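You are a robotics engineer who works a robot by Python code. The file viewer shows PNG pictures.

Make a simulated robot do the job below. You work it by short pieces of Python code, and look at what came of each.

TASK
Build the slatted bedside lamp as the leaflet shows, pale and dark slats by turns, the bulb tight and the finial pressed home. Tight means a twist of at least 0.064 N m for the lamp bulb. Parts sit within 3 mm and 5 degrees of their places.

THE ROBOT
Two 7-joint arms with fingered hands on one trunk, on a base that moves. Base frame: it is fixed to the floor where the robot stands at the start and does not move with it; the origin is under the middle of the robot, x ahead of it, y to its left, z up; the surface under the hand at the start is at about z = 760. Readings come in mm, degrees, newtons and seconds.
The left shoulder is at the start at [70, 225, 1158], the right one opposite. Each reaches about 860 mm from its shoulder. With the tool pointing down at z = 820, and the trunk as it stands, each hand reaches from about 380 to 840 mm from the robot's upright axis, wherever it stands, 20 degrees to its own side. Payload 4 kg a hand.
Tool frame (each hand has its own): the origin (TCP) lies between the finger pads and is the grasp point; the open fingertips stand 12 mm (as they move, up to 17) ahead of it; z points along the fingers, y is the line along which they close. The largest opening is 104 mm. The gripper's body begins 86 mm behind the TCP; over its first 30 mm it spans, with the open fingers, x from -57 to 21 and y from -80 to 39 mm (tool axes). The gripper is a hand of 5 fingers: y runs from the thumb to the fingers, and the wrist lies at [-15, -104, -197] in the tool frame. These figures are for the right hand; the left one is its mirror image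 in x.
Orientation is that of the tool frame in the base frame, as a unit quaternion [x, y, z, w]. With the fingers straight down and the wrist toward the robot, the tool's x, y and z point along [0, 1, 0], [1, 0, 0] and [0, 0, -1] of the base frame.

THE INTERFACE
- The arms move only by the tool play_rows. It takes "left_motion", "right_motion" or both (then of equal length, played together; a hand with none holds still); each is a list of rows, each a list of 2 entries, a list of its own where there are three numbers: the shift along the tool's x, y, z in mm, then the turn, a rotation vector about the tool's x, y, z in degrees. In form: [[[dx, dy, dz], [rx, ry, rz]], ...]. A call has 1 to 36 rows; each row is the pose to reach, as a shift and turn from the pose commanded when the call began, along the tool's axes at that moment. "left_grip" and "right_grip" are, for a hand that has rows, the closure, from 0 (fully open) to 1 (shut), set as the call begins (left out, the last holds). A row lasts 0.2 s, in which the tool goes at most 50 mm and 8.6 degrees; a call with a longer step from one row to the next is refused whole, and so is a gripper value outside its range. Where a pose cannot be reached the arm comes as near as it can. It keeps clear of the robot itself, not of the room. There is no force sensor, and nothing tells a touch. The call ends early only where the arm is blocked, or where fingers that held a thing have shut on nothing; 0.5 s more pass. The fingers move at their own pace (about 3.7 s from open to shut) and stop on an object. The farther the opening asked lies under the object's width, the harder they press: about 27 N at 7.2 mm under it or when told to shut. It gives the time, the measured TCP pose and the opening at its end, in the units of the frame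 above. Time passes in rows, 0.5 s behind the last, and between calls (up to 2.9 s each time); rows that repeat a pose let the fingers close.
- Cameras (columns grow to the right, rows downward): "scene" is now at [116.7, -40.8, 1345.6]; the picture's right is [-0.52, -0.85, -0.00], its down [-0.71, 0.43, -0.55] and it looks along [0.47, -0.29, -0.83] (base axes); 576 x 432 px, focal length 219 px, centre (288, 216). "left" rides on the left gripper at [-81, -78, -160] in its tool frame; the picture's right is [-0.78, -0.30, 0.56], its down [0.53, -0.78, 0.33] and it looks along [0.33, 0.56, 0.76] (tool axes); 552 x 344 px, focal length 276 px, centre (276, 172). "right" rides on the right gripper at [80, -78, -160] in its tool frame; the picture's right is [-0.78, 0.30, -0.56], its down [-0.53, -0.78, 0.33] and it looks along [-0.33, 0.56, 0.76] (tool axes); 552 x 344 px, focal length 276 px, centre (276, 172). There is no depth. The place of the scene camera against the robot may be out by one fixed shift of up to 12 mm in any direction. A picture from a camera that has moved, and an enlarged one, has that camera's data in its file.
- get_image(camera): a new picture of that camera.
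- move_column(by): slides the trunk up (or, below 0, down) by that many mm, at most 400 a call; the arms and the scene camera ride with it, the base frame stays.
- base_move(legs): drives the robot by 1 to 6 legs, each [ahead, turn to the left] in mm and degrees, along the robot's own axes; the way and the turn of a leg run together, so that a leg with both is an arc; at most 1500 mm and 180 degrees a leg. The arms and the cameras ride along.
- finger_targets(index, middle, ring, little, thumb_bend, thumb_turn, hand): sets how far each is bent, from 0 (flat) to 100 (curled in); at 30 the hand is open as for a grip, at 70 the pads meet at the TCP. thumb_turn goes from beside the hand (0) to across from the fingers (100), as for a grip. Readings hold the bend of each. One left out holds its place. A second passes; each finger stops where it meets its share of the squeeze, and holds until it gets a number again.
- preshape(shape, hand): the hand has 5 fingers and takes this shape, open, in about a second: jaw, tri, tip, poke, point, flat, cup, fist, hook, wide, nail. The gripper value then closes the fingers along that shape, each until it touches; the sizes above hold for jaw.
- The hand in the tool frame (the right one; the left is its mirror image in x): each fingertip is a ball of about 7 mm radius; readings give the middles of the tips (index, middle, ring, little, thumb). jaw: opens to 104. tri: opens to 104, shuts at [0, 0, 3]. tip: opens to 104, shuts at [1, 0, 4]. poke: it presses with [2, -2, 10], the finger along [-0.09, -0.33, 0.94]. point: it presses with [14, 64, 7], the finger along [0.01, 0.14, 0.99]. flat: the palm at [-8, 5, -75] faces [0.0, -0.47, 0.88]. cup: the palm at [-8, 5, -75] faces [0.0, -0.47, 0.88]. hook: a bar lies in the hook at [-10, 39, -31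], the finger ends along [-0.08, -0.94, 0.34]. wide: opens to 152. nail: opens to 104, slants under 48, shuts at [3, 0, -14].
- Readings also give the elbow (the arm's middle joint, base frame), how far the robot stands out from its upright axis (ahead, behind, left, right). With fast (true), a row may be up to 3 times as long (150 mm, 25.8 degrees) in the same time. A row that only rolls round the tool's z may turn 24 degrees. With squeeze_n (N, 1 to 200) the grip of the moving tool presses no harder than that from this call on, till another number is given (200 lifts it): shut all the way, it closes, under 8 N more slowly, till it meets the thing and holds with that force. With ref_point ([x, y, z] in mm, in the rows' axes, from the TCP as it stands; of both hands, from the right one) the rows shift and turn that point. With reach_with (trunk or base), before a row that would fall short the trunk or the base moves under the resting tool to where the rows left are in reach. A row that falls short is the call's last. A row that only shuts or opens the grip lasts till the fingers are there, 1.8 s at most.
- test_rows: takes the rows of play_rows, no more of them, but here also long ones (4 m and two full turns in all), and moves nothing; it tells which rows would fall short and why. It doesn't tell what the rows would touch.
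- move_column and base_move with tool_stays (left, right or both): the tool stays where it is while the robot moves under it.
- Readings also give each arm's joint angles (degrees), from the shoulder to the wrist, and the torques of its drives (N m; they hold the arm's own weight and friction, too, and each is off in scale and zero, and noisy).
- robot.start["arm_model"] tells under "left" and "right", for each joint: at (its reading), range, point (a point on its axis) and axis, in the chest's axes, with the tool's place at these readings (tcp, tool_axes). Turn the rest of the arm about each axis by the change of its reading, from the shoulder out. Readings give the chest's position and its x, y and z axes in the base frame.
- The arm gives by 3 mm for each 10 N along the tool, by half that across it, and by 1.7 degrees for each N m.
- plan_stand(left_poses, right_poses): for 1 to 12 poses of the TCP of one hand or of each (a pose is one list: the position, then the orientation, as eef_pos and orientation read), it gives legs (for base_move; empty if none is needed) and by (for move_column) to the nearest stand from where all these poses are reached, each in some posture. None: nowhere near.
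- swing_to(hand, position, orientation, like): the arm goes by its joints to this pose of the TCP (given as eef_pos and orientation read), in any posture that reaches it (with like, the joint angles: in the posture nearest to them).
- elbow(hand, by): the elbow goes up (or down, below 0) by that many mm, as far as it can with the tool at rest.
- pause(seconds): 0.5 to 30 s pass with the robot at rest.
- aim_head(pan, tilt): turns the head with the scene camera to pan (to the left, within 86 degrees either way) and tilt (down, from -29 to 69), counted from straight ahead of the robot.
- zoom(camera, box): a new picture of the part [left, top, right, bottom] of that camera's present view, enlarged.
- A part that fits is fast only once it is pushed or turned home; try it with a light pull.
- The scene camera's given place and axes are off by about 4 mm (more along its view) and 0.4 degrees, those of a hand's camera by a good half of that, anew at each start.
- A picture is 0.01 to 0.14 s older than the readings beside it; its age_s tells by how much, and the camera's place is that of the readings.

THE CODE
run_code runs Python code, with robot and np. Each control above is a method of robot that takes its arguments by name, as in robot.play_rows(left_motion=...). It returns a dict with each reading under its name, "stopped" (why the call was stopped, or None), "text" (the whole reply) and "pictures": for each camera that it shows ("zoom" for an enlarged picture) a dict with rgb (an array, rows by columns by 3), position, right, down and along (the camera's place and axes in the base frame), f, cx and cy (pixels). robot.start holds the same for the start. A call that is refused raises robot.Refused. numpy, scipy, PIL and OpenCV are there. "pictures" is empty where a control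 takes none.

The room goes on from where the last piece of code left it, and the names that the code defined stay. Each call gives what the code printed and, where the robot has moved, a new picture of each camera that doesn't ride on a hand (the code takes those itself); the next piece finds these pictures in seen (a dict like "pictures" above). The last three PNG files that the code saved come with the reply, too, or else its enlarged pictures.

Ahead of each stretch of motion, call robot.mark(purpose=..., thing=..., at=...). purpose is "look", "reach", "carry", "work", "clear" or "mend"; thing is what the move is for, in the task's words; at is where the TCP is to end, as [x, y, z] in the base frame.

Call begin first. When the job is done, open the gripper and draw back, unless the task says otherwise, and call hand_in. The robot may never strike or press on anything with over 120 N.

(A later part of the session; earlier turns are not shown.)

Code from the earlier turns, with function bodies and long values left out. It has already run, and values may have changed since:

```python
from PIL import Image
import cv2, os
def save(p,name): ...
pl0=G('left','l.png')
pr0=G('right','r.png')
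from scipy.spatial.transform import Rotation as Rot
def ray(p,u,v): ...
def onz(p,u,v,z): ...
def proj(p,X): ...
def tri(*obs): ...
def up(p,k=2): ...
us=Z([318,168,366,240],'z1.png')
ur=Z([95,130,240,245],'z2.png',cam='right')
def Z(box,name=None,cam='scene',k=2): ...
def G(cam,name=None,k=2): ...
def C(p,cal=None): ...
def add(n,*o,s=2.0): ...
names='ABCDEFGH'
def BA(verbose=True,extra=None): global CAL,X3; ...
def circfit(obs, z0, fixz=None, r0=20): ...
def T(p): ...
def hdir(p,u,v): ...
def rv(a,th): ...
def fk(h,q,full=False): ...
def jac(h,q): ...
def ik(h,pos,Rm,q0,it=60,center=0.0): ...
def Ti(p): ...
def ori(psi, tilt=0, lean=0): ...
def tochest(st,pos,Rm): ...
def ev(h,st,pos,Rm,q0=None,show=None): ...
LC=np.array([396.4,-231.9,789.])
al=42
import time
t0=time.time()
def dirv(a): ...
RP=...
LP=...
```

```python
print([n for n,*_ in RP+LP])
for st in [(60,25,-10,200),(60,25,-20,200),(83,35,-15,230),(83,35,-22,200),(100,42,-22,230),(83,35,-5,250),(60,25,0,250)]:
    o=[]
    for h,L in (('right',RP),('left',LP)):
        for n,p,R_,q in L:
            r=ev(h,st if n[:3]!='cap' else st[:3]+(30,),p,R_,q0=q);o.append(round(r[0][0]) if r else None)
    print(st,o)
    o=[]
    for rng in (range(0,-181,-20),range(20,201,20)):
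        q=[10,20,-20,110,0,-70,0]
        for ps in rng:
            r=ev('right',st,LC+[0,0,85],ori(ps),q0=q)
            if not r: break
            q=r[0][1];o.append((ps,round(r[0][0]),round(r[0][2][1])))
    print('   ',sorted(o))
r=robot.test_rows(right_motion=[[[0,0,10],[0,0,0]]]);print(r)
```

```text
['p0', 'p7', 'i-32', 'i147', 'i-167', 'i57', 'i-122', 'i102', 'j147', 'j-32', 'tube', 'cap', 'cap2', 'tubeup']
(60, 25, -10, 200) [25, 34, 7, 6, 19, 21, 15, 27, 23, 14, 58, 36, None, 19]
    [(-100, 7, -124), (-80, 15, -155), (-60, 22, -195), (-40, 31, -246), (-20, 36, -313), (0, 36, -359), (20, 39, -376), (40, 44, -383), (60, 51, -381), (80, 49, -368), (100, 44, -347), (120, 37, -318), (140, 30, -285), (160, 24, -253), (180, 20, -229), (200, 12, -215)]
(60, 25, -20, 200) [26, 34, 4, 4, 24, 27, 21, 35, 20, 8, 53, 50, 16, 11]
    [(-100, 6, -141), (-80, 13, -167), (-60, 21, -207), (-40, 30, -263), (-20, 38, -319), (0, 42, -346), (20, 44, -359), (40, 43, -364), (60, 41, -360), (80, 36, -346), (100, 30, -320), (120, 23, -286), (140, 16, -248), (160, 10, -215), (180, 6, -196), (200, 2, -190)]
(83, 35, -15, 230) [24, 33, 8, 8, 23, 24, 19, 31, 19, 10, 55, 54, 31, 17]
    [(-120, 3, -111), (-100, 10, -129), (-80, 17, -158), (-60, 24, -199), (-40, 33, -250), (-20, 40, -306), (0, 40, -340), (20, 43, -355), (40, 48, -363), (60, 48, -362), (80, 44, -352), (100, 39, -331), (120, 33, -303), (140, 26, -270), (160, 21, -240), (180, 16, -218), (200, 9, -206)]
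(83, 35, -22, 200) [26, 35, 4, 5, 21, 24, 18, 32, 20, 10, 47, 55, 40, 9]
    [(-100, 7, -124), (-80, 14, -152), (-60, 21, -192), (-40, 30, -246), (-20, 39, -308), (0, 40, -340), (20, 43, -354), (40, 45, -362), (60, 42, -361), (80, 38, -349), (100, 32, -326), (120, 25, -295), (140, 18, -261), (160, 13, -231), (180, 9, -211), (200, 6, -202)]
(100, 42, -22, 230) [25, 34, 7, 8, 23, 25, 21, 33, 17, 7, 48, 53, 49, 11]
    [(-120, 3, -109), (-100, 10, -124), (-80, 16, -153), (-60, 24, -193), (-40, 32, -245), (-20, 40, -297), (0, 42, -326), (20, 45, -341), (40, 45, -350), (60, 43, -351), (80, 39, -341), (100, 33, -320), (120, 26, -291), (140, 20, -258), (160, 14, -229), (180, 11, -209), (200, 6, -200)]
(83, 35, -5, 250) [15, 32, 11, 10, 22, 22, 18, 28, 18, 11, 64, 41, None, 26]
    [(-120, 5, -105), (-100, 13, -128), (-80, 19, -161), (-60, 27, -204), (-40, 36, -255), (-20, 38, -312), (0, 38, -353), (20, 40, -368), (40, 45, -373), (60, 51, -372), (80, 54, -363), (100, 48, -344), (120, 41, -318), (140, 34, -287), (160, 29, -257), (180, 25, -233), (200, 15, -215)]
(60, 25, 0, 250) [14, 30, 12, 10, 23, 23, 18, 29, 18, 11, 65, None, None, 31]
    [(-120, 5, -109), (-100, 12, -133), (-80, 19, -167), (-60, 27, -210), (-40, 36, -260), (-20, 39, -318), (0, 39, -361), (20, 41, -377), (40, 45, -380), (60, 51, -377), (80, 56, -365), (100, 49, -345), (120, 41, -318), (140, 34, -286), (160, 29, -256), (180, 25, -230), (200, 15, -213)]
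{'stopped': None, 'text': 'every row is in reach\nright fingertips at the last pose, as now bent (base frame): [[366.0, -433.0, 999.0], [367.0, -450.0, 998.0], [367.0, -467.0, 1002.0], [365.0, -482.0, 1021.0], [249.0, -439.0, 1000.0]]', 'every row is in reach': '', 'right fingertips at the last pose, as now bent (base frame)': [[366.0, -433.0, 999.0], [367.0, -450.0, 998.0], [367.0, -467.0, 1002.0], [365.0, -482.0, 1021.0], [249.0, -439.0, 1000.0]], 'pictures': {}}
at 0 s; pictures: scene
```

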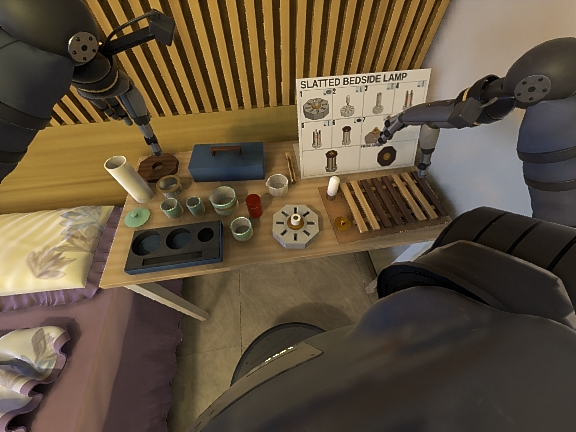

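```python
from scipy.spatial.transform import Slerp
from scipy.ndimage import gaussian_filter1d
LAST=dict(robot.start); CMD={}
def meas(h,r=None):
    r=r or LAST
    return np.array(r[h+'_eef_pos'],float),Rot.from_quat(r[h+'_orientation']).as_matrix()
def upd(r,show=True,hands=('right',)):
    LAST.update({k:v for k,v in r.items() if k!='pictures'})
    if r.get('stopped'): print('STOPPED:',r['stopped'])
    if show:
        for h in hands:
            p,R_=meas(h);s=''
            if h in CMD: s=f"err {p-CMD[h][0]} {np.degrees(Rot.from_matrix(R_@CMD[h][1].T).as_rotvec())}"
            print(f"t={LAST['t']} {h} pos {p} {s} w={LAST[h+'_grip_width']}\n   q={LAST[h+'_joint angles']} tq={LAST[h+'_joint torques']} elbowT={np.round(T(LAST[h+'_elbow']))} chestz={LAST['chest position'][2]}")
    return r
robot.mark(purpose='reach',thing='lamp bulb',at=[436,-398,820])
r=upd(robot.move_column(by=240,tool_stays='both'),hands=('right','left'))
r=upd(robot.base_move(legs=[[90,0],[0,-35]],tool_stays='both'),hands=('right','left'))
print(r['text'])
```

```text
t=4.0 right pos [ 307.4 -438.8 1011.8]  w=103.5
   q=[-38.1, 27.0, 38.6, 126.5, 49.7, -65.7, -11.2] tq=[-0.88, 6.9, 4.5, 5.16, 0.2, 0.73, 0.07] elbowT=[  63. -392. 1158.] chestz=1395.1
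t=4.0 left pos [ 579.5   -1.1 1068.7]  w=103.8
   q=[60.3, 16.0, -74.4, 91.5, 26.9, -83.5, 69.8] tq=[15.73, -0.39, 3.72, 5.18, -0.9, 0.53, 0.06] elbowT=[ 207.  410. 1240.] chestz=1395.1
t=11.9 right pos [ 308.4 -437.4 1011.4]  w=103.5
   q=[-3.4, 32.2, -4.2, 121.0, 43.2, -74.7, -14.0] tq=[6.76, 5.25, 3.34, 5.17, 0.19, 0.87, -0.01] elbowT=[  75. -372. 1116.] chestz=1398.2
t=11.9 left pos [ 578.8    0.8 1069.6]  w=103.8
   q=[39.5, 64.4, -65.5, 137.1, 24.1, -97.6, 101.0] tq=[7.47, 10.03, 2.55, 4.9, -1.01, 0.22, 0.02] elbowT=[ 360.  504. 1278.] chestz=1398.2
t: 11.9
left_eef_pos: [578.8, 0.8, 1069.6]
left_orientation: [0.705, 0.709, -0.002, -0.001]
left_grip_width: 103.8
left_shape: jaw
left_bend: [30.0, 30.0, 30.0, 30.0, 30.0, 97.0]
left_fingertips: [[-5.7, 58.1, 1.9], [10.3, 58.7, 3.6], [27.3, 59.5, -0.4], [43.0, 56.9, -19.0], [0.7, -59.2, 1.7]]
left_joint angles: [39.5, 64.4, -65.5, 137.1, 24.1, -97.6, 101.0]
left_joint torques: [7.47, 10.03, 2.55, 4.9, -1.01, 0.22, 0.02]
left_elbow: [528.0, 323.4, 1277.6]
right_eef_pos: [308.4, -437.4, 1011.4]
right_orientation: [0.707, 0.708, -0.001, -0.001]
right_grip_width: 103.5
right_shape: jaw
right_bend: [30.0, 30.0, 30.0, 30.0, 30.0, 97.0]
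right_fingertips: [[6.5, 57.7, 2.7], [-10.6, 58.5, 3.7], [-27.7, 58.7, -0.2], [-42.5, 56.5, -18.0], [1.1, -59.0, 2.0]]
right_joint angles: [-3.4, 32.2, -4.2, 121.0, 43.2, -74.7, -14.0]
right_joint torques: [6.76, 5.25, 3.34, 5.17, 0.19, 0.87, -0.01]
right_elbow: [-76.7, -371.5, 1115.7]
trunk travel left (down, up): [-893.0, 47.0]
robot x, y, heading: [91.4, 1.5, -34.7]
stands out: [513.0, 270.0, 583.0, 474.0]
chest position: [88.8, -0.1, 1398.2]
chest axes: [[0.8206, -0.5715, -0.0001], [0.5715, 0.8206, 0.0], [0.0001, -0.0001, 1.0]]
head pan, tilt: [-31.4, 56.4]
at 12 s; pictures: scene
```

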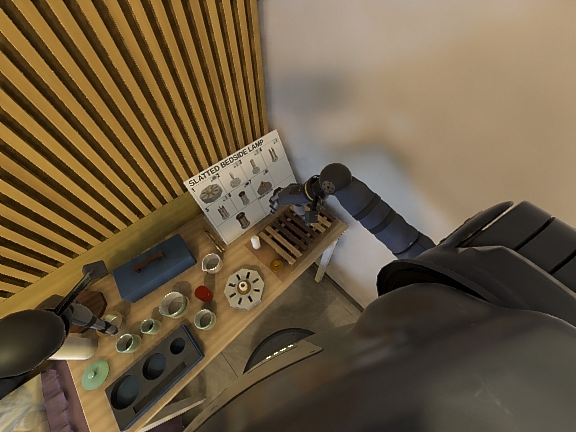

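```python
from scipy.ndimage import map_coordinates, gaussian_filter
def camR(p):
    A=np.stack([p['right'],p['down'],p['along']],1);U,_,Vt=np.linalg.svd(A);return U@Vt
def ZA(cam,X,rad,name=None,k=2,full=None):
    # zoom on the region of radius rad (mm) round X
    p=full or G(cam,k=1);c=C(p);X=np.asarray(X,float)
    P=proj(c,X+rad*np.array([[1,0,0],[-1,0,0],[0,1,0],[0,-1,0],[0,0,1],[0,0,-1],[.7,.7,0],[-.7,.7,0],[.7,-.7,0],[-.7,-.7,0]]))
    H,W=p['rgb'].shape[:2]
    b=[max(0,P[:,0].min()),max(0,P[:,1].min()),min(W,P[:,0].max()+1),min(H,P[:,1].max()+1)]
    return Z(b,name,cam,k)
def edgepts(p,A,B,n=20,w=8,t0=0.08,t1=0.92,sig=1.5,c=None,minmag=1.0):
    c=c or C(p)
    if '_sm' not in p: p['_sm']=np.stack([gaussian_filter(p['rgb'][...,i].astype(float),sig) for i in range(3)],-1)
    a,b=proj(c,A),proj(c,B);d=(b-a)/np.linalg.norm(b-a);nn=np.array([-d[1],d[0]])
    H,W=p['rgb'].shape[:2];out=[];s=np.arange(-w,w+.01,0.25)
    for t in np.linspace(t0,t1,n):
        m_=proj(c,np.asarray(A)*(1-t)+np.asarray(B)*t)
        if not(w+3<m_[0]<W-w-3 and w+3<m_[1]<H-w-3): continue
        prof=0
        for e in (-3,-1.5,0,1.5,3):
            Q=m_+s[:,None]*nn+e*d-0.5
            prof=prof+np.stack([map_coordinates(p['_sm'][...,i],[Q[:,1],Q[:,0]],order=1) for i in range(3)],-1)/5
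        g=np.linalg.norm(gaussian_filter1d(prof,3,axis=0,order=1,mode='nearest'),axis=1)*4
        i=int(np.argmax(g))
        if 3<i<len(s)-4 and g[i]>minmag: out.append(m_+s[i]*nn)
    return np.array(out)
def linefit(P,tol=1.0,frac=0.5,nmin=6):
    if len(P)<nmin: return None
    best=None
    for i in range(len(P)):
        for j in range(i+3,len(P)):
            d=P[j]-P[i];d/=np.linalg.norm(d);e=np.abs((P-P[i])@[-d[1],d[0]])<tol
            if best is None or e.sum()>best.sum(): best=e
    if best is None or best.sum()<max(nmin,frac*len(P)): return None
    Q=P[best];c=Q.mean(0);d=np.linalg.svd(Q-c)[2][0];return c,d,Q
def draw(p,segs=(),pts=(),pix=(),name='o.png',c=None):
    im=p['rgb'].copy();c=c or C(p)
    for A,B in segs:
        a,b=proj(c,A)-.5,proj(c,B)-.5;cv2.line(im,tuple((a*16).astype(int).tolist()),tuple((b*16).astype(int).tolist()),(0,255,0),1,cv2.LINE_AA,4)
    for X in pts: cv2.drawMarker(im,tuple(proj(c,X).astype(int).tolist()),(0,255,255),cv2.MARKER_CROSS,12,1)
    for u in pix: cv2.circle(im,tuple(np.asarray(u).astype(int).tolist()),1,(255,0,0),-1)
    if name: Image.fromarray(im).save(name)
    return im
def polycorners(p,V,w=10):
    n=len(V);Ls=[linefit(edgepts(p,V[i],V[(i+1)%n],w=w),nmin=9) for i in range(n)];out=[]
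    for i in range(n):
        a,b=Ls[i-1],Ls[i]
        if a is None or b is None: out.append(None);continue
        t=np.linalg.solve(np.stack([a[1],-b[1]],1),b[0]-a[0]);out.append(a[0]+t[0]*a[1])
    return out,Ls
V=[X3['b'+n] for n in names]
bs2=ZA('scene',LC,85,'z1.png')
co,Ls=polycorners(bs2,V,w=14)
print([None if c is None else np.round(c-proj(C(bs2),v),1) for c,v in zip(co,V)])
draw(bs2,[(V[i],V[(i+1)%8]) for i in range(8)],pix=[q for L in Ls if L for q in L[2]],name='z1.png')
pr=G('right','r.png');pl=G('left','l.png')
for h,p,p0 in (('right',pr,pr0),('left',pl,pl0)):
    for pp,rr in ((p0,robot.start),(p,LAST)):
        t,R_=meas(h,rr);print(h,R_.T@(pp['position']-t),np.degrees(Rot.from_matrix(R_.T@camR(pp)).as_rotvec()))
```

```text
[array([ 0.1, -7. ]), array([-0.9, -5.9]), array([-2.1, -6. ]), array([-2. , -5.5]), array([-2.3, -8.2]), array([-2.3, -7.6]), array([ -3.1, -10.4]), array([-1.8, -7. ])]
right [  80.56  -77.49 -159.72] [-38.47  38.53 143.53]
right [  78.41  -77.34 -160.08] [-38.53  38.49 143.67]
left [ -79.7  -78.3 -160. ] [ -38.71  -38.55 -143.51]
left [ -81.9   -77.05 -160.96] [ -38.68  -38.55 -143.57]
at 12 s; pictures: z1.png, r.png, l.png
```

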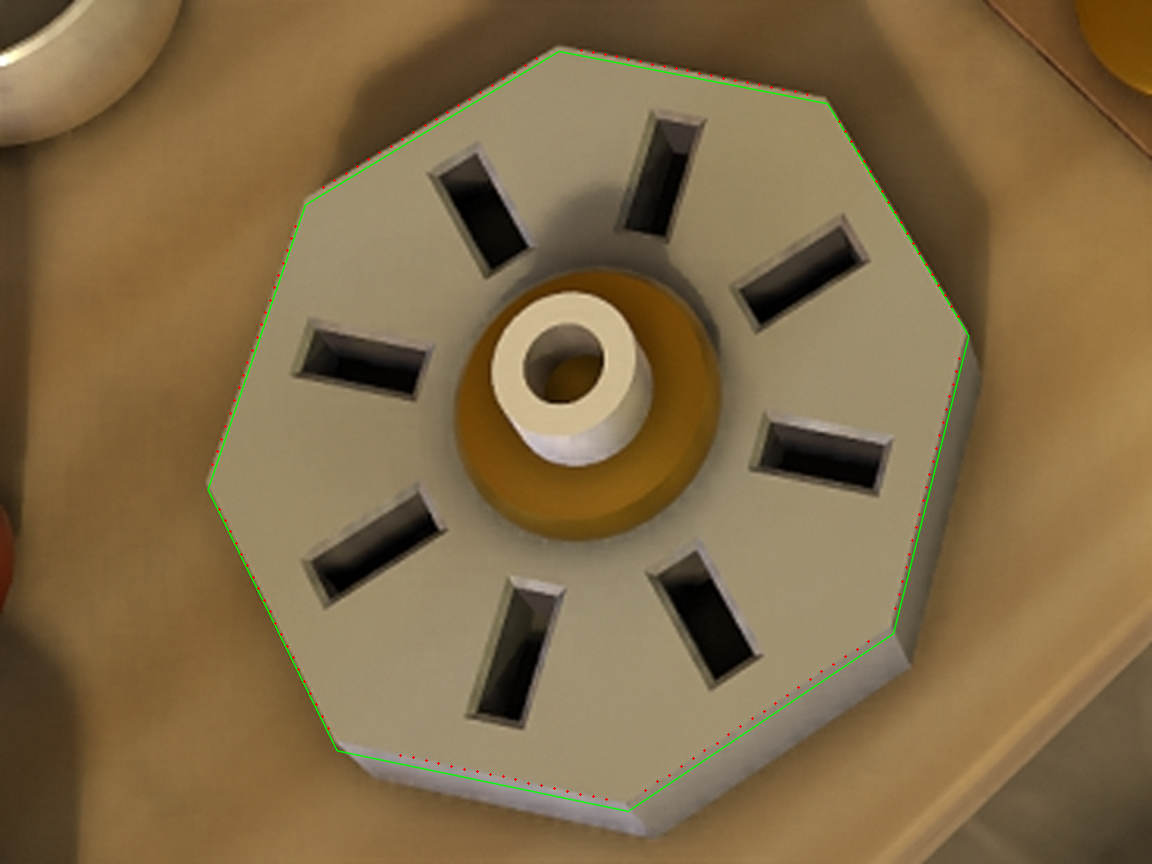

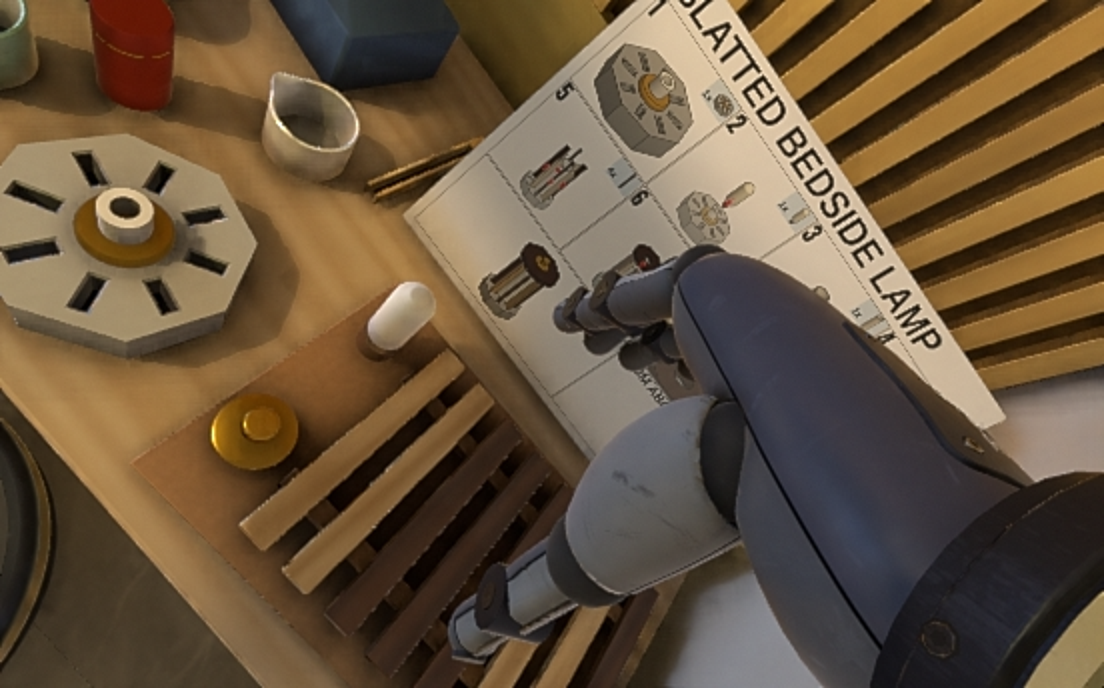

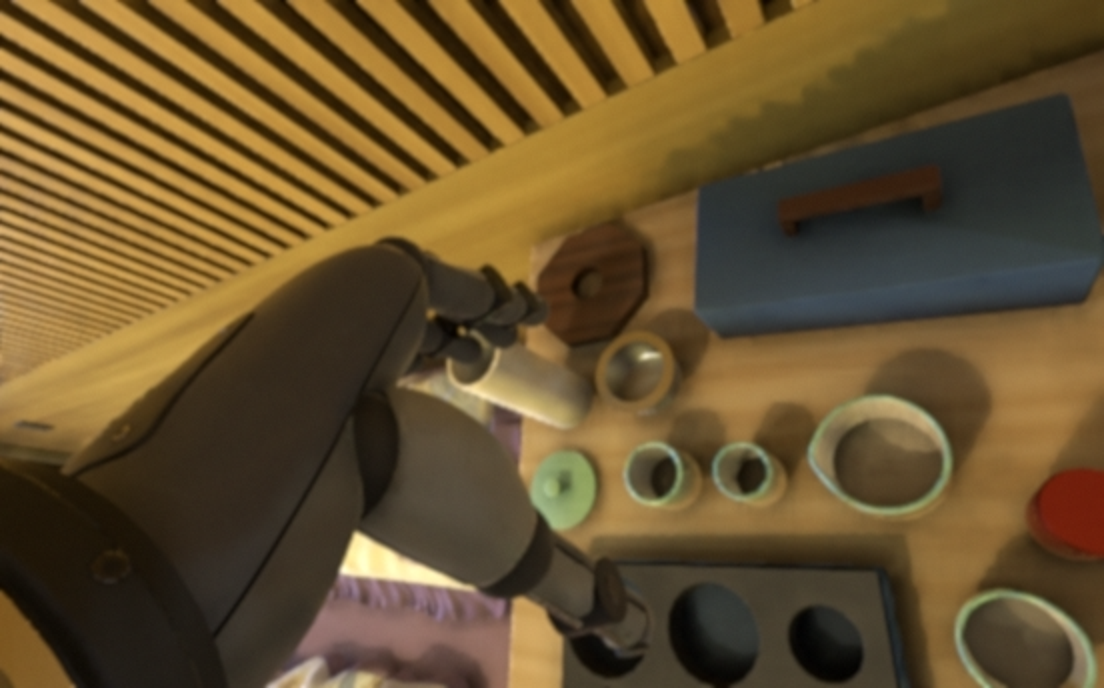

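```python
for n,c in zip(names,co): add('b'+n,(bs2,*c),s=1.5)
add('sock',(bs2,564,363))
HE={'right':[],'left':[]}
def loghe(h,p,r=None):
    t,R_=meas(h,r);e=(R_.T@(p['position']-t),R_.T@camR(p))
    if not any(np.allclose(e[0],x[0],atol=1e-6) for x in HE[h]): HE[h].append(e)
for h,p,p0 in (('right',pr,pr0),('left',pl,pl0)): loghe(h,p0,robot.start);loghe(h,p)
NOM={'right':np.array([80,-78,-160.]),'left':np.array([-81,-78,-160.])}
def he(h):
    t=(np.sum([e[0] for e in HE[h]],0)+6*NOM[h])/(len(HE[h])+6)
    return t,Rot.from_matrix([e[1] for e in HE[h]]).mean().as_matrix()
def tcp_of(p):
    t,Rc=he(p['cam']);R_=camR(p)@Rc.T;return p['position']-R_@t,R_
def now(h,log=True):
    p=G(h,k=1)
    if log: loghe(h,p)
    return tcp_of(p)
for h in ('right','left'): CMD[h]=now(h)
def path(start,wps,v=32,w=7.0,n=None,smooth=0.0,ramp=2.0):
    # wps: list of (pos,R[,v]); returns poses one per row, eased, with rounded corners
    P=[np.asarray(start[0],float)]+[np.asarray(x[0],float) for x in wps];Rs=[start[1]]+[x[1] for x in wps]
    d=[max(np.linalg.norm(P[i+1]-P[i])/(wps[i][2] if len(wps[i])>2 else v),np.degrees(Rot.from_matrix(Rs[i+1]@Rs[i].T).magnitude())/w,1e-3) for i in range(len(wps))]
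    s=np.concatenate([[0],np.cumsum(d)]);L=s[-1];ramp=min(ramp,L)
    N=n or max(1,int(np.ceil(L+ramp)))
    tt=np.linspace(0,1,2001);a=ramp/(L+ramp);vel=np.minimum(1,np.minimum(tt,1-tt)/max(a,1e-6));u=np.cumsum(vel);u=(u-u[0])/(u[-1]-u[0])
    ss_=np.clip(np.interp(np.arange(N+1)/N,tt,u)*L,0,L)
    pos=np.stack([np.interp(ss_,s,[p[i] for p in P]) for i in range(3)],1)
    q=Slerp(s,Rot.from_matrix(Rs))(ss_).as_quat()
    for i in range(1,len(q)):
        if q[i]@q[i-1]<0:q[i]*=-1
    for _ in range(int(smooth)):
        pos[1:-1]=.25*pos[:-2]+.5*pos[1:-1]+.25*pos[2:];q[1:-1]=.25*q[:-2]+.5*q[1:-1]+.25*q[2:]
    return [(pos[i],Rot.from_quat(q[i]).as_matrix()) for i in range(1,N+1)]
def torows(h,poses,base=None):
    p0,R0=base or CMD[h]
    return [[np.round(R0.T@(p-p0),3).tolist(),np.round(np.degrees(Rot.from_matrix(R0.T@R_).as_rotvec()),3).tolist()] for p,R_ in poses]
def play(right=None,left=None,show=True,**kw):
    M={h:x for h,x in (('right',right),('left',left)) if x is not None}
    N=max(len(x) for x in M.values());M={h:list(x)+[x[-1]]*(N-len(x)) for h,x in M.items()}
    for i in range(0,N,36):
        r=robot.play_rows(**{h+'_motion':torows(h,x[i:i+36]) for h,x in M.items()},**kw)
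        kw={k:v for k,v in kw.items() if not k.endswith('_grip')}
        for h,x in M.items(): CMD[h]=x[i:i+36][-1]
        upd(r,show=False)
        if r.get('stopped'): print(r['text']);break
    for h in M:
        p,R_=now(h)
        if show: print(f"t={LAST['t']} {h} at {p} err {p-CMD[h][0]} {np.degrees(Rot.from_matrix(R_@CMD[h][1].T).as_rotvec())} w={LAST[h+'_grip_width']}\n   q={LAST[h+'_joint angles']} tq={LAST[h+'_joint torques']} elbowT={np.round(T(LAST[h+'_elbow']))} chestz={LAST['chest position'][2]}")
    if r.get('stopped'): raise RuntimeError('stopped')
    return r
def test(h,poses):
    st_=max(1,int(np.ceil(len(poses)/36)));ps_=poses[::-1][::st_][::-1]
    r=robot.test_rows(**{h+'_motion':torows(h,ps_)});t=r['text'].split('\n')
    ok=t[0].startswith('every row is in reach');print(len(poses),'rows:',t[0] if ok else r['text']);return ok
BULB=np.array([435.8,-397.6,0])
def sil(p,u,v,c):
    o,d=ray(C(p),u,v);n=np.array([-d[1],d[0]]);n/=np.linalg.norm(n);return (o[:2]-c[:2])@n
print('bulb r',sil(us,413,215,BULB),sil(us,529,240,BULB),sil(ur,690,137,BULB),sil(ur,790,207,BULB))
pp=path(CMD['right'],[(BULB+[-8,-3,905],ori(52)),(BULB+[0,0,878],ori(60))],smooth=2)
if test('right',pp):
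    robot.mark(purpose='reach',thing='lamp bulb',at=[436,-398,822])
    upd(robot.preshape(shape='tri',hand='right'))
    print(LAST['right_bend'],LAST['right_fingertips'])
    play(right=pp)
    pr=G('right','r.png')
    s3=ZA('scene',BULB+[0,0,830],110,'z1.png')
```

```text
bulb r 15.076280329367883 -15.735608563930885 14.59204534920298 -13.996341393729182
11 rows: every row is in reach
t=12.8 right pos [ 308.6 -437.2 1011.4] err [-0.2   1.76 -0.1 ] [-0.   -0.    0.07] w=102.2
   q=[-3.4, 32.2, -4.2, 121.0, 43.2, -74.7, -14.0] tq=[6.24, 5.75, 3.52, 5.47, 0.17, 0.78, 0.01] elbowT=[  75. -372. 1116.] chestz=1398.2
[31.0, 30.0, 93.0, 92.0, 30.0, 97.0] [[7.8, 58.1, 3.3], [-9.2, 59.2, 3.8], [-25.2, -7.5, -50.6], [-36.2, -9.2, -56.0], [1.1, -59.0, 2.0]]
t=15.4 right at [ 435.85 -396.57  878.39] err [0.05 1.03 0.39] [0.14 0.11 0.09] w=102.2
   q=[29.9, 18.3, -32.4, 63.4, 67.2, -76.4, -83.3] tq=[13.56, 1.65, 3.21, 5.43, 0.66, 0.02, 0.04] elbowT=[ 254. -327. 1131.] chestz=1398.3
at 15 s; pictures: scene, r.png, z1.png
```

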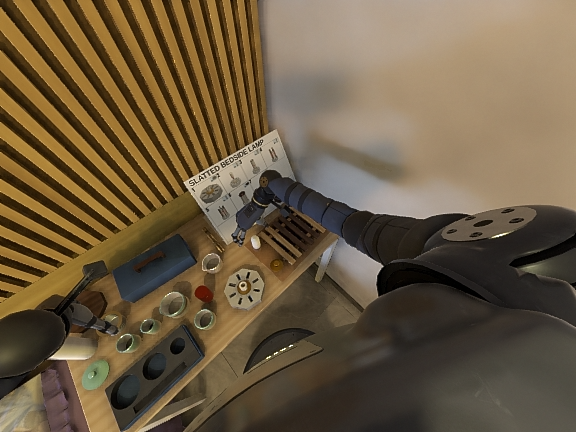

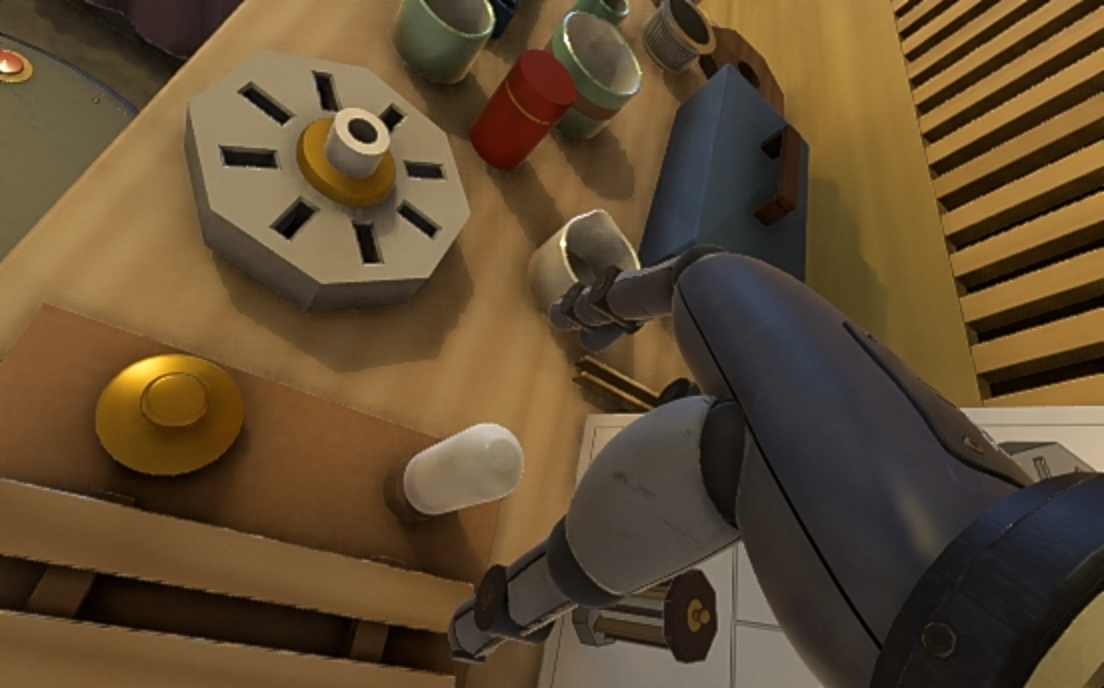

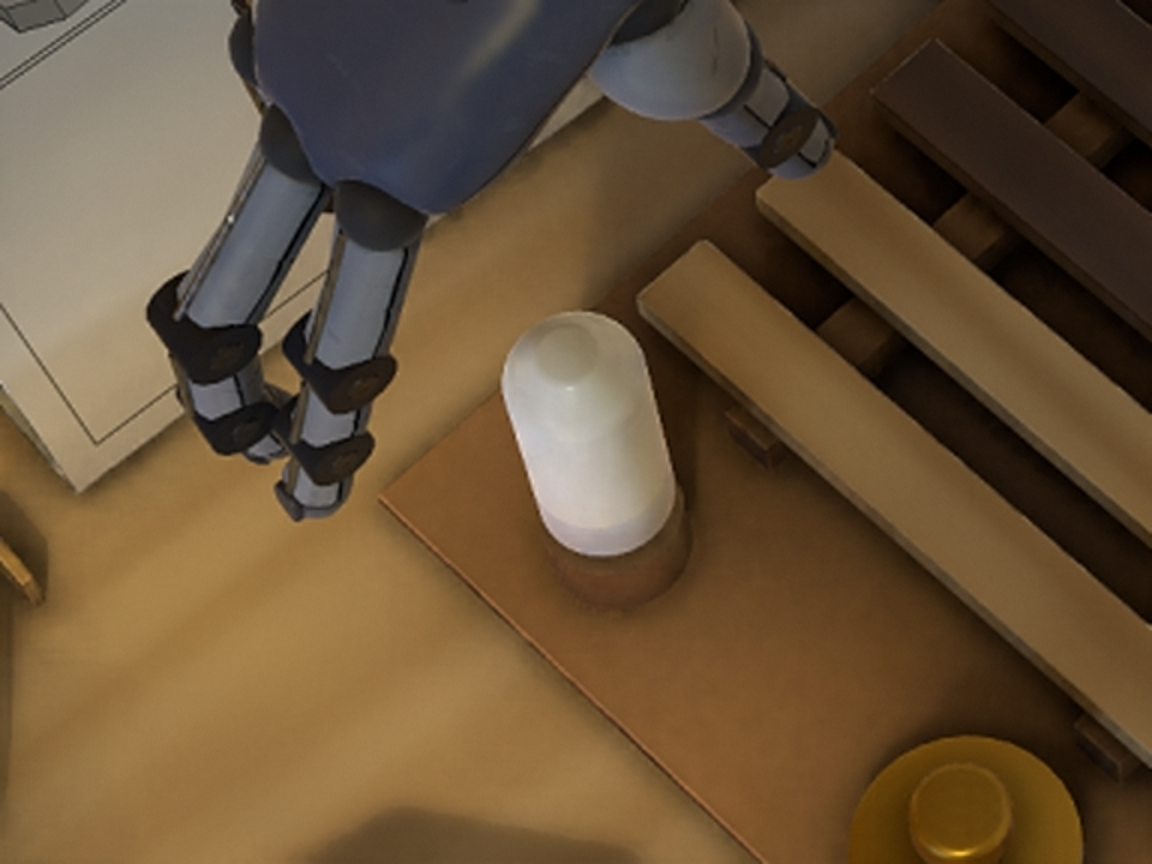

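```python
br3=ZA('right',LC,80,'z1.png')
def addbase(p,w=14,name='z1.png',s=1.5):
    V=[X3['b'+n] for n in names]
    co,Ls=polycorners(p,V,w=w)
    print([None if c is None else np.round(c-proj(C(p),v),1).tolist() for c,v in zip(co,V)])
    draw(p,[(V[i],V[(i+1)%8]) for i in range(8)],pix=[q for L in Ls if L for q in L[2]],name=name)
    return co
co=addbase(br3)
ur3=ZA('right',BULB+[0,0,810],55,'z2.png')
tr3=Z([0,140,300,330],'z3.png',cam='right')
```

```text
[[2.5, -5.9], [3.6, -7.7], [5.4, -9.3], [5.3, -10.7], [6.2, -8.2], [5.7, -7.6], [5.8, -5.2], [3.7, -6.2]]
at 15 s; pictures: z1.png, z2.png, z3.png
```

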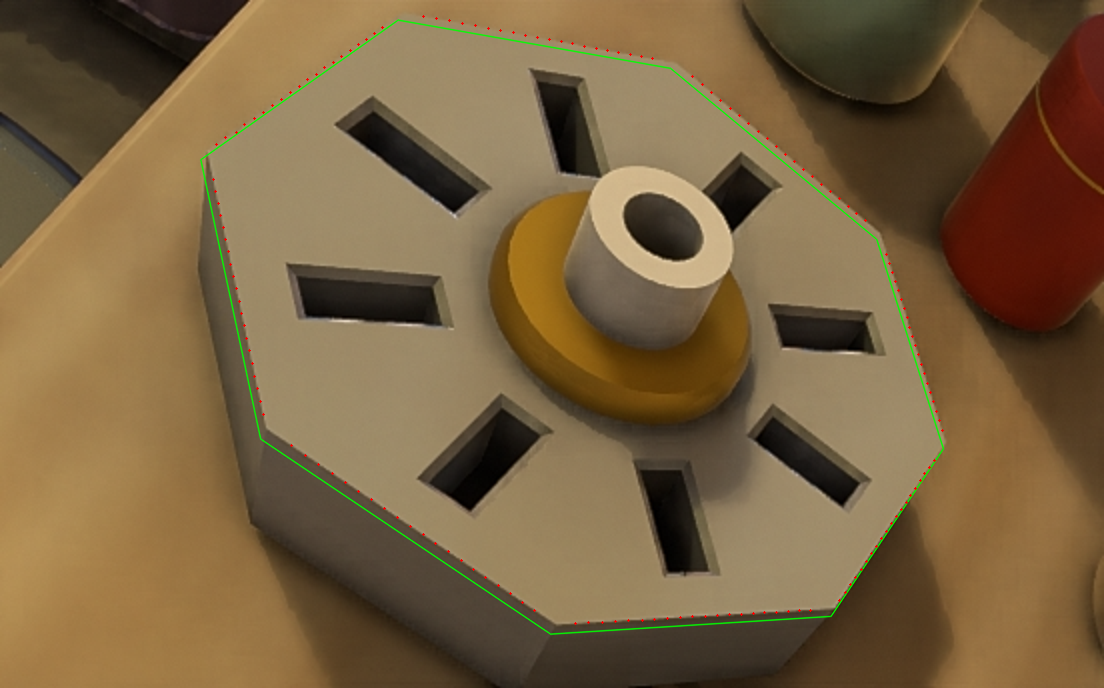

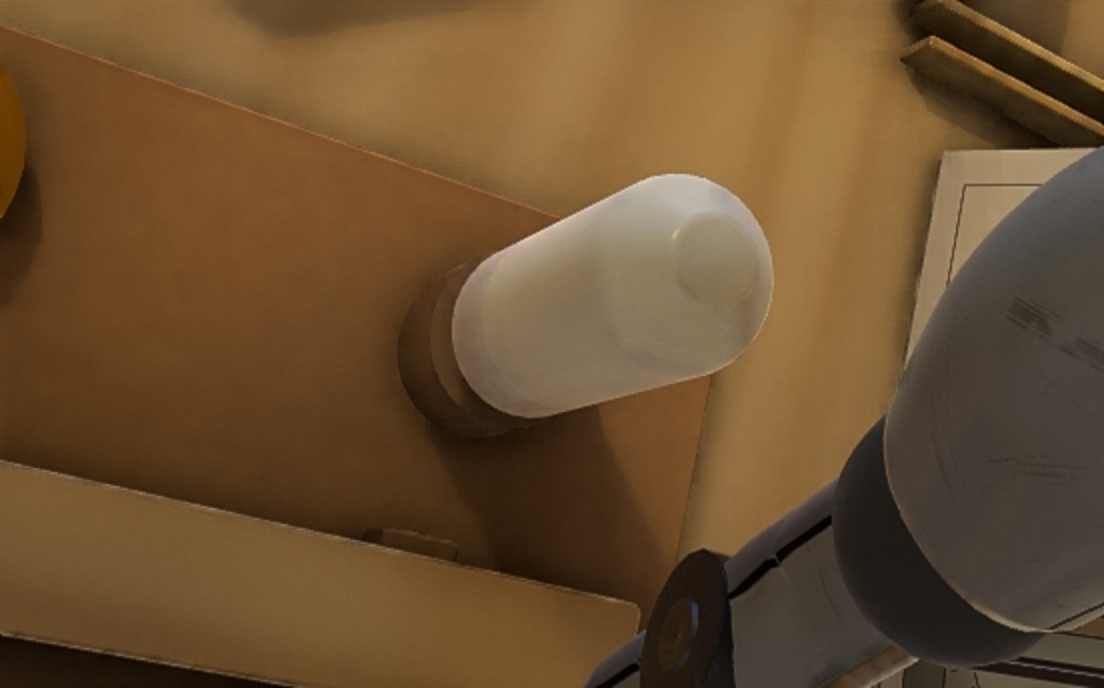

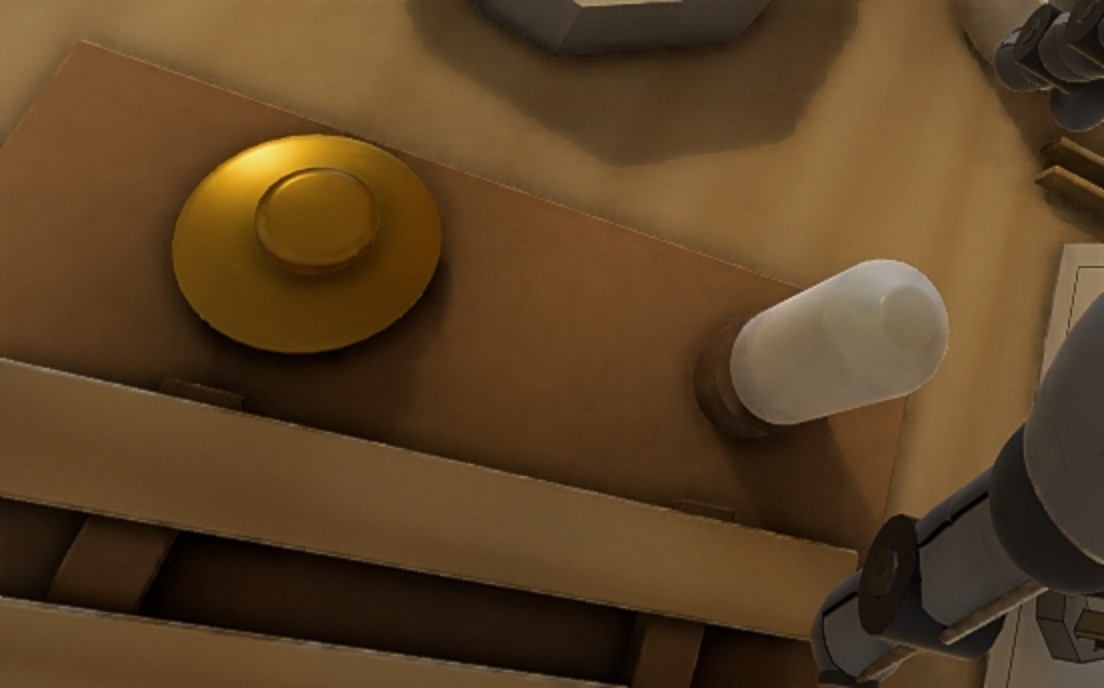

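```python
for n,c in zip(names,co): add('b'+n,(br3,*c),s=1.5)
add('sock',(br3,663,226))
add('bDlow',(br3,251,523),s=3)
add('trayNL',(tr3,82,39));add('trayFL',(s3,379,497),s=2.5)
add('lfBL',(ur3,943,150),(s3,79,492),s=2.5);add('lfBLi',(ur3,964,184),(s3,97,443))
add('s1fl',(ur3,640,603),(s3,636,298),s=3);add('s1fr',(s3,705,238),s=3);add('s2fl',(s3,755,193),s=3)
add('bulb',(us,497,127),(ur,802,107),(ur3,715,258),(s3,567,354),s=3)
add('fin',(us,597,615),(ur,330,485),(tr3,317,215),(s3,958,809),s=3)
d=BA()
```

```text
cost 18.32641201906351
scene [-3.72  0.75  5.53 -0.49 -0.1   0.07] [1.45 1.89 1.53 0.11 0.12 0.09]
right [-0.66  0.02 -1.15  0.07  0.01 -0.08] [1.13 0.94 1.36 0.12 0.11 0.13]
left [-0.57  1.82 -0.13 -0.47 -0.01 -0.18] [1.55 2.06 1.5  0.22 0.15 0.19]
bA [ 465.44 -243.02  790.59] [0.48 0.47 1.74] [[0.4, 0.7], [1.0, 1.2], [-0.5, 0.1], [0.2, -0.5]]
bB [ 436.02 -289.44  790.62] [0.42 0.43 1.74] [[-0.2, 1.2], [0.9, 0.5], [-0.3, -0.2], [-0.0, -0.2]]
bC [ 382.31 -301.43  790.61] [0.38 0.38 1.74] [[0.1, 1.0], [0.5, -0.9], [-0.1, -0.1], [-0.1, 0.1]]
bD [ 335.99 -272.02  790.68] [0.38 0.36 1.74] [[-0.8, 1.0], [-0.5, 0.5], [-0.1, -0.5], [0.1, 0.4]]
bE [ 324.02 -218.34  790.6 ] [0.43 0.37 1.73] [[0.3, 0.6], [1.0, -0.8], [-0.0, 0.2], [-0.1, -0.1]]
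bF [ 353.45 -172.01  790.56] [0.52 0.39 1.73] [[-0.5, -0.2], [-0.0, -0.2], [-0.4, -0.0]]
bG [ 407.06 -159.96  790.45] [0.56 0.42 1.73] [[0.1, -4.0], [0.3, -0.5], [0.7, 0.9], [-0.3, -0.2]]
bH [ 453.44 -189.46  790.5 ] [0.54 0.45 1.74] [[-0.1, -0.7], [-0.2, -0.7], [0.3, -0.1], [-0.2, -0.2]]
bDlow [ 335.8  -272.3   757.63] [0.53 0.6  1.91] [[4.3, 1.0], [-3.4, 1.1], [-1.1, -0.3]]
bElow [ 323.82 -218.52  757.16] [0.6  0.52 1.95] [[-0.5, 0.6], [-0.2, -0.7]]
sock [ 394.65 -230.64  818.98] [0.5  0.41 1.77] [[0.7, 0.0], [0.8, 0.0], [0.1, 1.3], [0.6, -0.3]]
lfTR [ 532.45 -807.97 1021.71] [5.02 8.85 3.79] [[0.1, -0.1], [-0.2, -0.1]]
lfBL [ 553.04 -356.1   762.12] [0.84 0.66 2.01] [[0.0, -1.0], [-0.9, -0.7], [-1.4, 0.3], [1.0, 1.1], [0.9, 0.6], [-1.1, -1.0]]
lfBLi [ 552.22 -365.94  768.98] [0.76 0.64 1.94] [[0.4, 0.6], [0.6, 0.4], [-0.8, -0.0], [-0.3, -0.3], [0.8, 0.2], [0.3, 0.2]]
lf12 [ 599.05 -496.12  918.31] [2.44 1.88 2.55] [[0.0, 0.4], [0.4, -0.3]]
lf5b [ 554.42 -475.08  845.52] [2.22 1.72 2.87] [[-0.1, -0.5], [-0.5, 0.5]]
lfmid [ 475.   -552.67  769.78] [1.93 1.89 3.33] [[-0.1, -0.3], [0.8, -0.1], [-0.7, 0.4]]
lf1t [ 639.72 -512.68  994.21] [2.56 1.96 2.23] [[0.0, -0.1], [-0.1, 0.0]]
trayNL [ 283.24 -310.71  760.29] [0.43 0.46 1.91] [[-0.5, -0.8], [-0.5, 0.0], [-0.3, 0.4]]
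trayFL [ 490.13 -383.21  760.3 ] [0.77 0.73 1.94] [[-0.5, 0.6], [-0.2, 0.1], [0.1, -0.5]]
s1fl [ 453.13 -443.42  780.83] [0.78 0.58 1.99] [[-0.9, 0.1], [-0.3, -0.8], [-0.3, 0.9], [0.2, 0.2]]
s1fr [ 445.89 -463.8   780.81] [0.87 0.74 1.99] [[0.1, 0.2], [0.3, -0.5], [0.2, 0.2]]
s2fl [ 440.6  -479.5   780.82] [0.89 0.77 1.99] [[-1.6, 0.3], [0.1, -0.4], [1.4, -0.7]]
s2fr [ 433.49 -499.72  780.82] [1.03 0.93 2.  ] [[-0.1, 0.4], [0.3, -0.1]]
s1nl [ 274.05 -381.05  780.81] [0.69 0.72 1.99] [[-0.2, -0.5], [-0.3, 0.5]]
s1nr [ 266.98 -400.98  780.79] [0.71 0.77 1.99] [[0.6, -1.2], [-1.3, -0.1]]
s2nl [ 261.65 -416.23  780.83] [0.74 0.79 1.99] [[-1.5, -0.4], [0.4, 2.1]]
s2nr [ 254.59 -436.39  780.81] [0.73 0.81 1.99] [[-0.1, -0.4], [-0.3, 0.4]]
tabFL [979.35 110.13 757.25] [2.58 1.67 2.16] [[-0.5, -0.3], [1.7, 0.3]]
c1 [920.95 111.68 773.95] [3.54 1.62 2.85] [[0.4, 0.5], [-1.4, -0.8]]
c2 [920.36  10.1  773.95] [3.6  1.5  2.85] [[1.6, 0.7], [-5.5, -0.7]]
c3 [870.39 -10.42 773.93] [3.26 1.28 2.85] [[0.3, -0.7], [-0.5, 1.4]]
c4 [819.66  10.43 773.93] [2.98 1.2  2.85] [[0.0, -0.3], [0.1, 0.5]]
c5 [819.68 111.3  773.94] [3.23 1.58 2.85] [[0.3, 0.5], [-0.9, -0.8]]
c5low [820.57 111.98 757.12] [2.01 1.31 2.15] [[-0.4, -0.7], [1.2, 1.2]]
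c4low [820.02  10.62 757.08] [1.99 1.2  2.15] [[-0.7, -0.8], [1.9, 1.1]]
boxFR [ 727.4  -302.58  824.4 ] [2.03 1.25 2.22] [[-1.2, 0.5], [0.1, -2.2], [-2.1, 1.4]]
boxFL [844.19 -86.49 824.25] [2.87 1.45 2.53] [[-0.3, -0.6], [0.4, 0.4]]
boxNL [739.19 -29.16 824.23] [2.32 1.3  2.51] [[-0.5, -0.7], [0.6, 0.5]]
boxNLlow [737.77 -29.3  757.37] [1.99 1.37 2.16] [[1.2, 0.9], [-1.3, -0.6]]
boxNRlow [ 621.62 -245.26  757.39] [1.63 1.29 2.12] [[-0.1, 1.7], [-0.0, -1.0]]
hL [ 763.11 -126.11  854.03] [3.55 1.21 3.77] [[0.5, -0.2], [-0.4, 0.2]]
hR [ 716.55 -213.13  853.63] [2.92 1.49 3.39] [[0.2, -0.2], [-0.1, 0.1]]
bulb [ 433.92 -394.86  852.64] [0.76 0.56 2.05] [[-0.6, -4.7], [-0.5, -2.2], [-1.3, 1.6], [0.9, 2.5]]
fin [ 329.85 -358.66  792.32] [0.53 0.47 2.07] [[1.6, 1.0], [-0.4, -0.9], [2.5, -0.3], [2.0, 0.1]]
at 15 s; pictures: none, as the robot has not moved
```

```python
LC=np.mean([X3['b'+n] for n in names],0);print(LC)
BULB=np.array([434.1,-395.2,0])
print('bulb r',sil(us,413,215,BULB),sil(us,529,240,BULB),sil(ur,690,137,BULB),sil(ur,790,207,BULB),sil(ur3,560,218,BULB),sil(ur3,620,399,BULB))
CMD['right']=(now('right')[0],CMD['right'][1])
R_=ori(60);tgt=BULB+[0,0,823]-R_@[-0.9,0.5,0]
robot.mark(purpose='reach',thing='lamp bulb',at=tgt.round(1).tolist())
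play(right=path(CMD['right'],[(tgt,R_)],n=7),right_grip=0.58,squeeze_n=8)
print(LAST['right_bend'],LAST['right_fingertips'])
play(right=[CMD['right']],right_grip=1.0,squeeze_n=8)
print(LAST['right_bend'],LAST['right_fingertips'])
g1=ZA('right',BULB+[0,0,815],55,'z1.png');g2=ZA('scene',BULB+[0,0,830],80,'z2.png')
```

```text
[ 394.72 -230.71  790.58]
bulb r 15.024049625949605 -15.664955275776244 14.26144189712506 -14.149110753735616 15.604067888367164 -15.26520085159044
t=17.4 right at [ 433.22 -395.49  823.11] err [ 0.15 -0.31  0.11] [ 0.19  0.04 -0.08] w=42.9
   q=[30.5, 14.4, -32.7, 50.4, 67.3, -70.7, -92.6] tq=[13.52, 1.54, 2.66, 5.43, 0.63, -0.06, 0.06] elbowT=[ 264. -307. 1125.] chestz=1398.3
[53.0, 54.0, 95.0, 96.0, 53.0, 100.0] [[8.6, 29.1, 3.2], [-9.0, 28.5, 3.9], [-24.5, -7.6, -55.6], [-35.6, -7.4, -62.2], [0.8, -30.8, 2.5]]
t=19.1 right at [ 433.26 -395.73  823.1 ] err [ 0.19 -0.55  0.1 ] [ 0.15  0.04 -0.08] w=22.7
   q=[30.5, 14.4, -32.6, 50.3, 67.3, -70.7, -92.6] tq=[14.04, 0.8, 2.63, 4.95, 0.69, 0.0, -0.01] elbowT=[ 265. -308. 1127.] chestz=1398.3
[62.0, 62.0, 99.0, 100.0, 61.0, 100.0] [[9.3, 18.2, 4.0], [-8.8, 18.0, 3.4], [-25.3, -6.4, -60.7], [-36.4, -6.7, -66.6], [0.9, -20.7, 2.5]]
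at 19 s; pictures: scene, z1.png, z2.png
```

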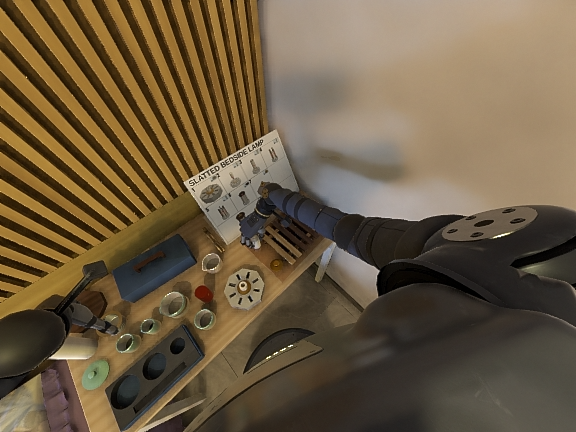

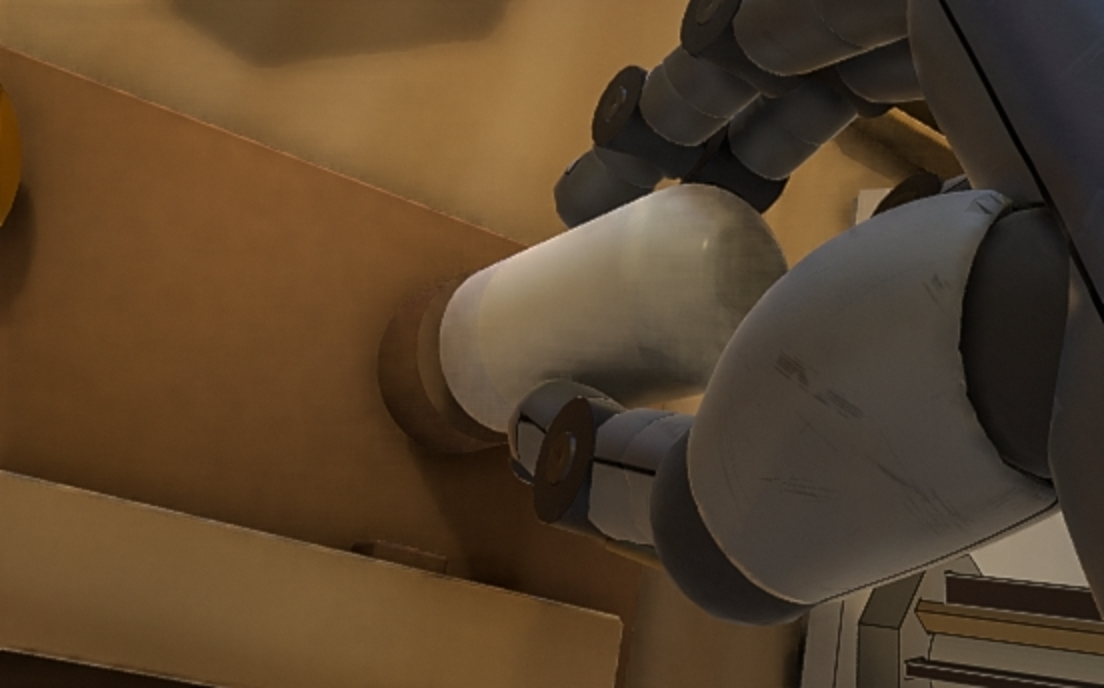

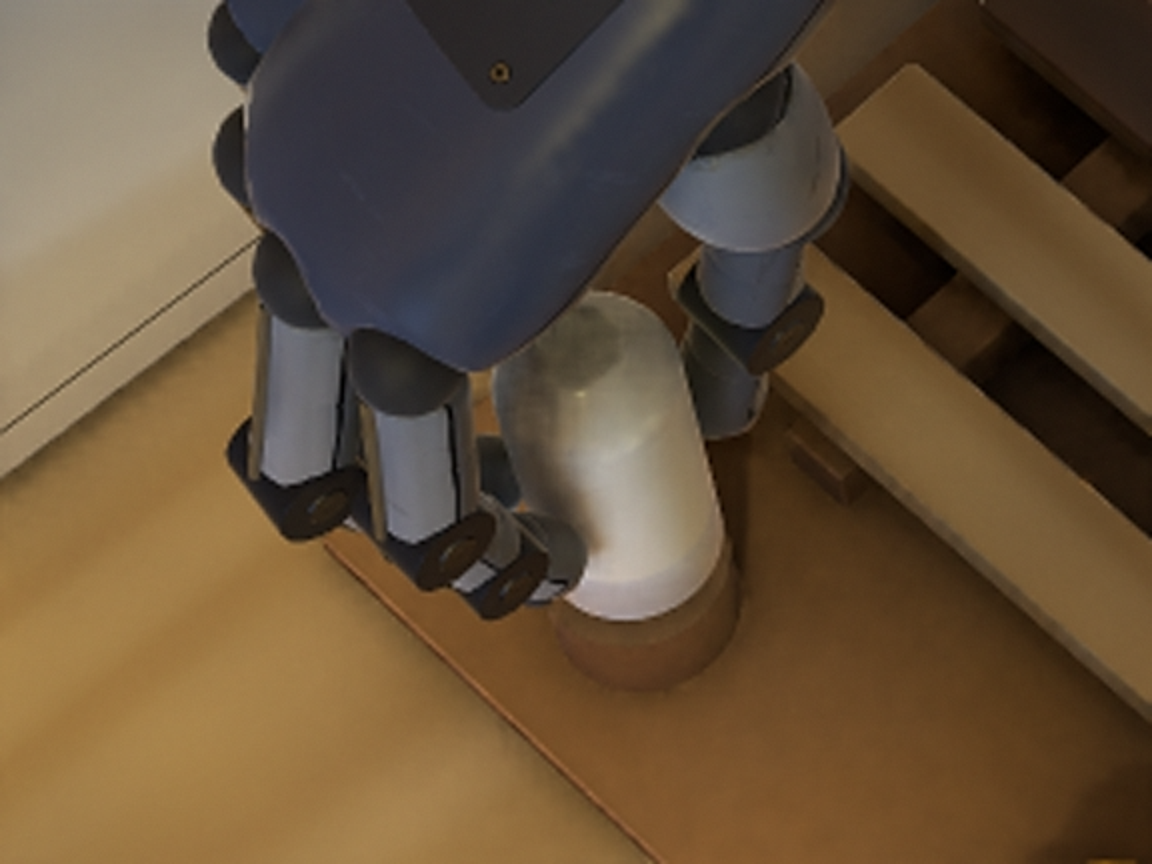

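```python
gfull=G('right',k=1);gb=ZA('right',LC,80);gt=Z([0,100,300,330],cam='right')
GR=now('right')
p0=CMD['right'][0]
tgt=np.array([LC[0],LC[1],893])-ori(150)@[-0.3,0.5,0]
pp=path(CMD['right'],[(p0+[0,0,45],ori(60),20),(p0+[-6,25,80],ori(72)),(tgt+[0,0,4],ori(146)),(tgt,ori(150))],smooth=1)
test('right',pp+[(tgt+[0,0,-20],ori(a)) for a in range(140,-101,-20)])
if test('right',pp):
    robot.mark(purpose='carry',thing='lamp bulb',at=[394.7,-230.7,876])
    play(right=pp)
    g3=Z([int(x) for x in (200,170,360,290)],'z1.png',cam='right');g4=ZA('scene',LC+[0,0,50],90,'z2.png');pr=G('right','r.png')
```

```text
31 rows: every row is in reach
18 rows: every row is in reach
t=23.2 right at [ 394.58 -232.16  893.07] err [-0.42 -0.94  0.07] [0.16 0.12 0.29] w=22.8
   q=[46.3, 5.3, -76.9, 62.8, 76.7, -100.6, -128.5] tq=[13.51, -2.07, 4.01, 3.69, 0.46, -0.43, 0.08] elbowT=[ 338. -259. 1175.] chestz=1398.6
at 23 s; pictures: scene, z1.png, z2.png, r.png
```

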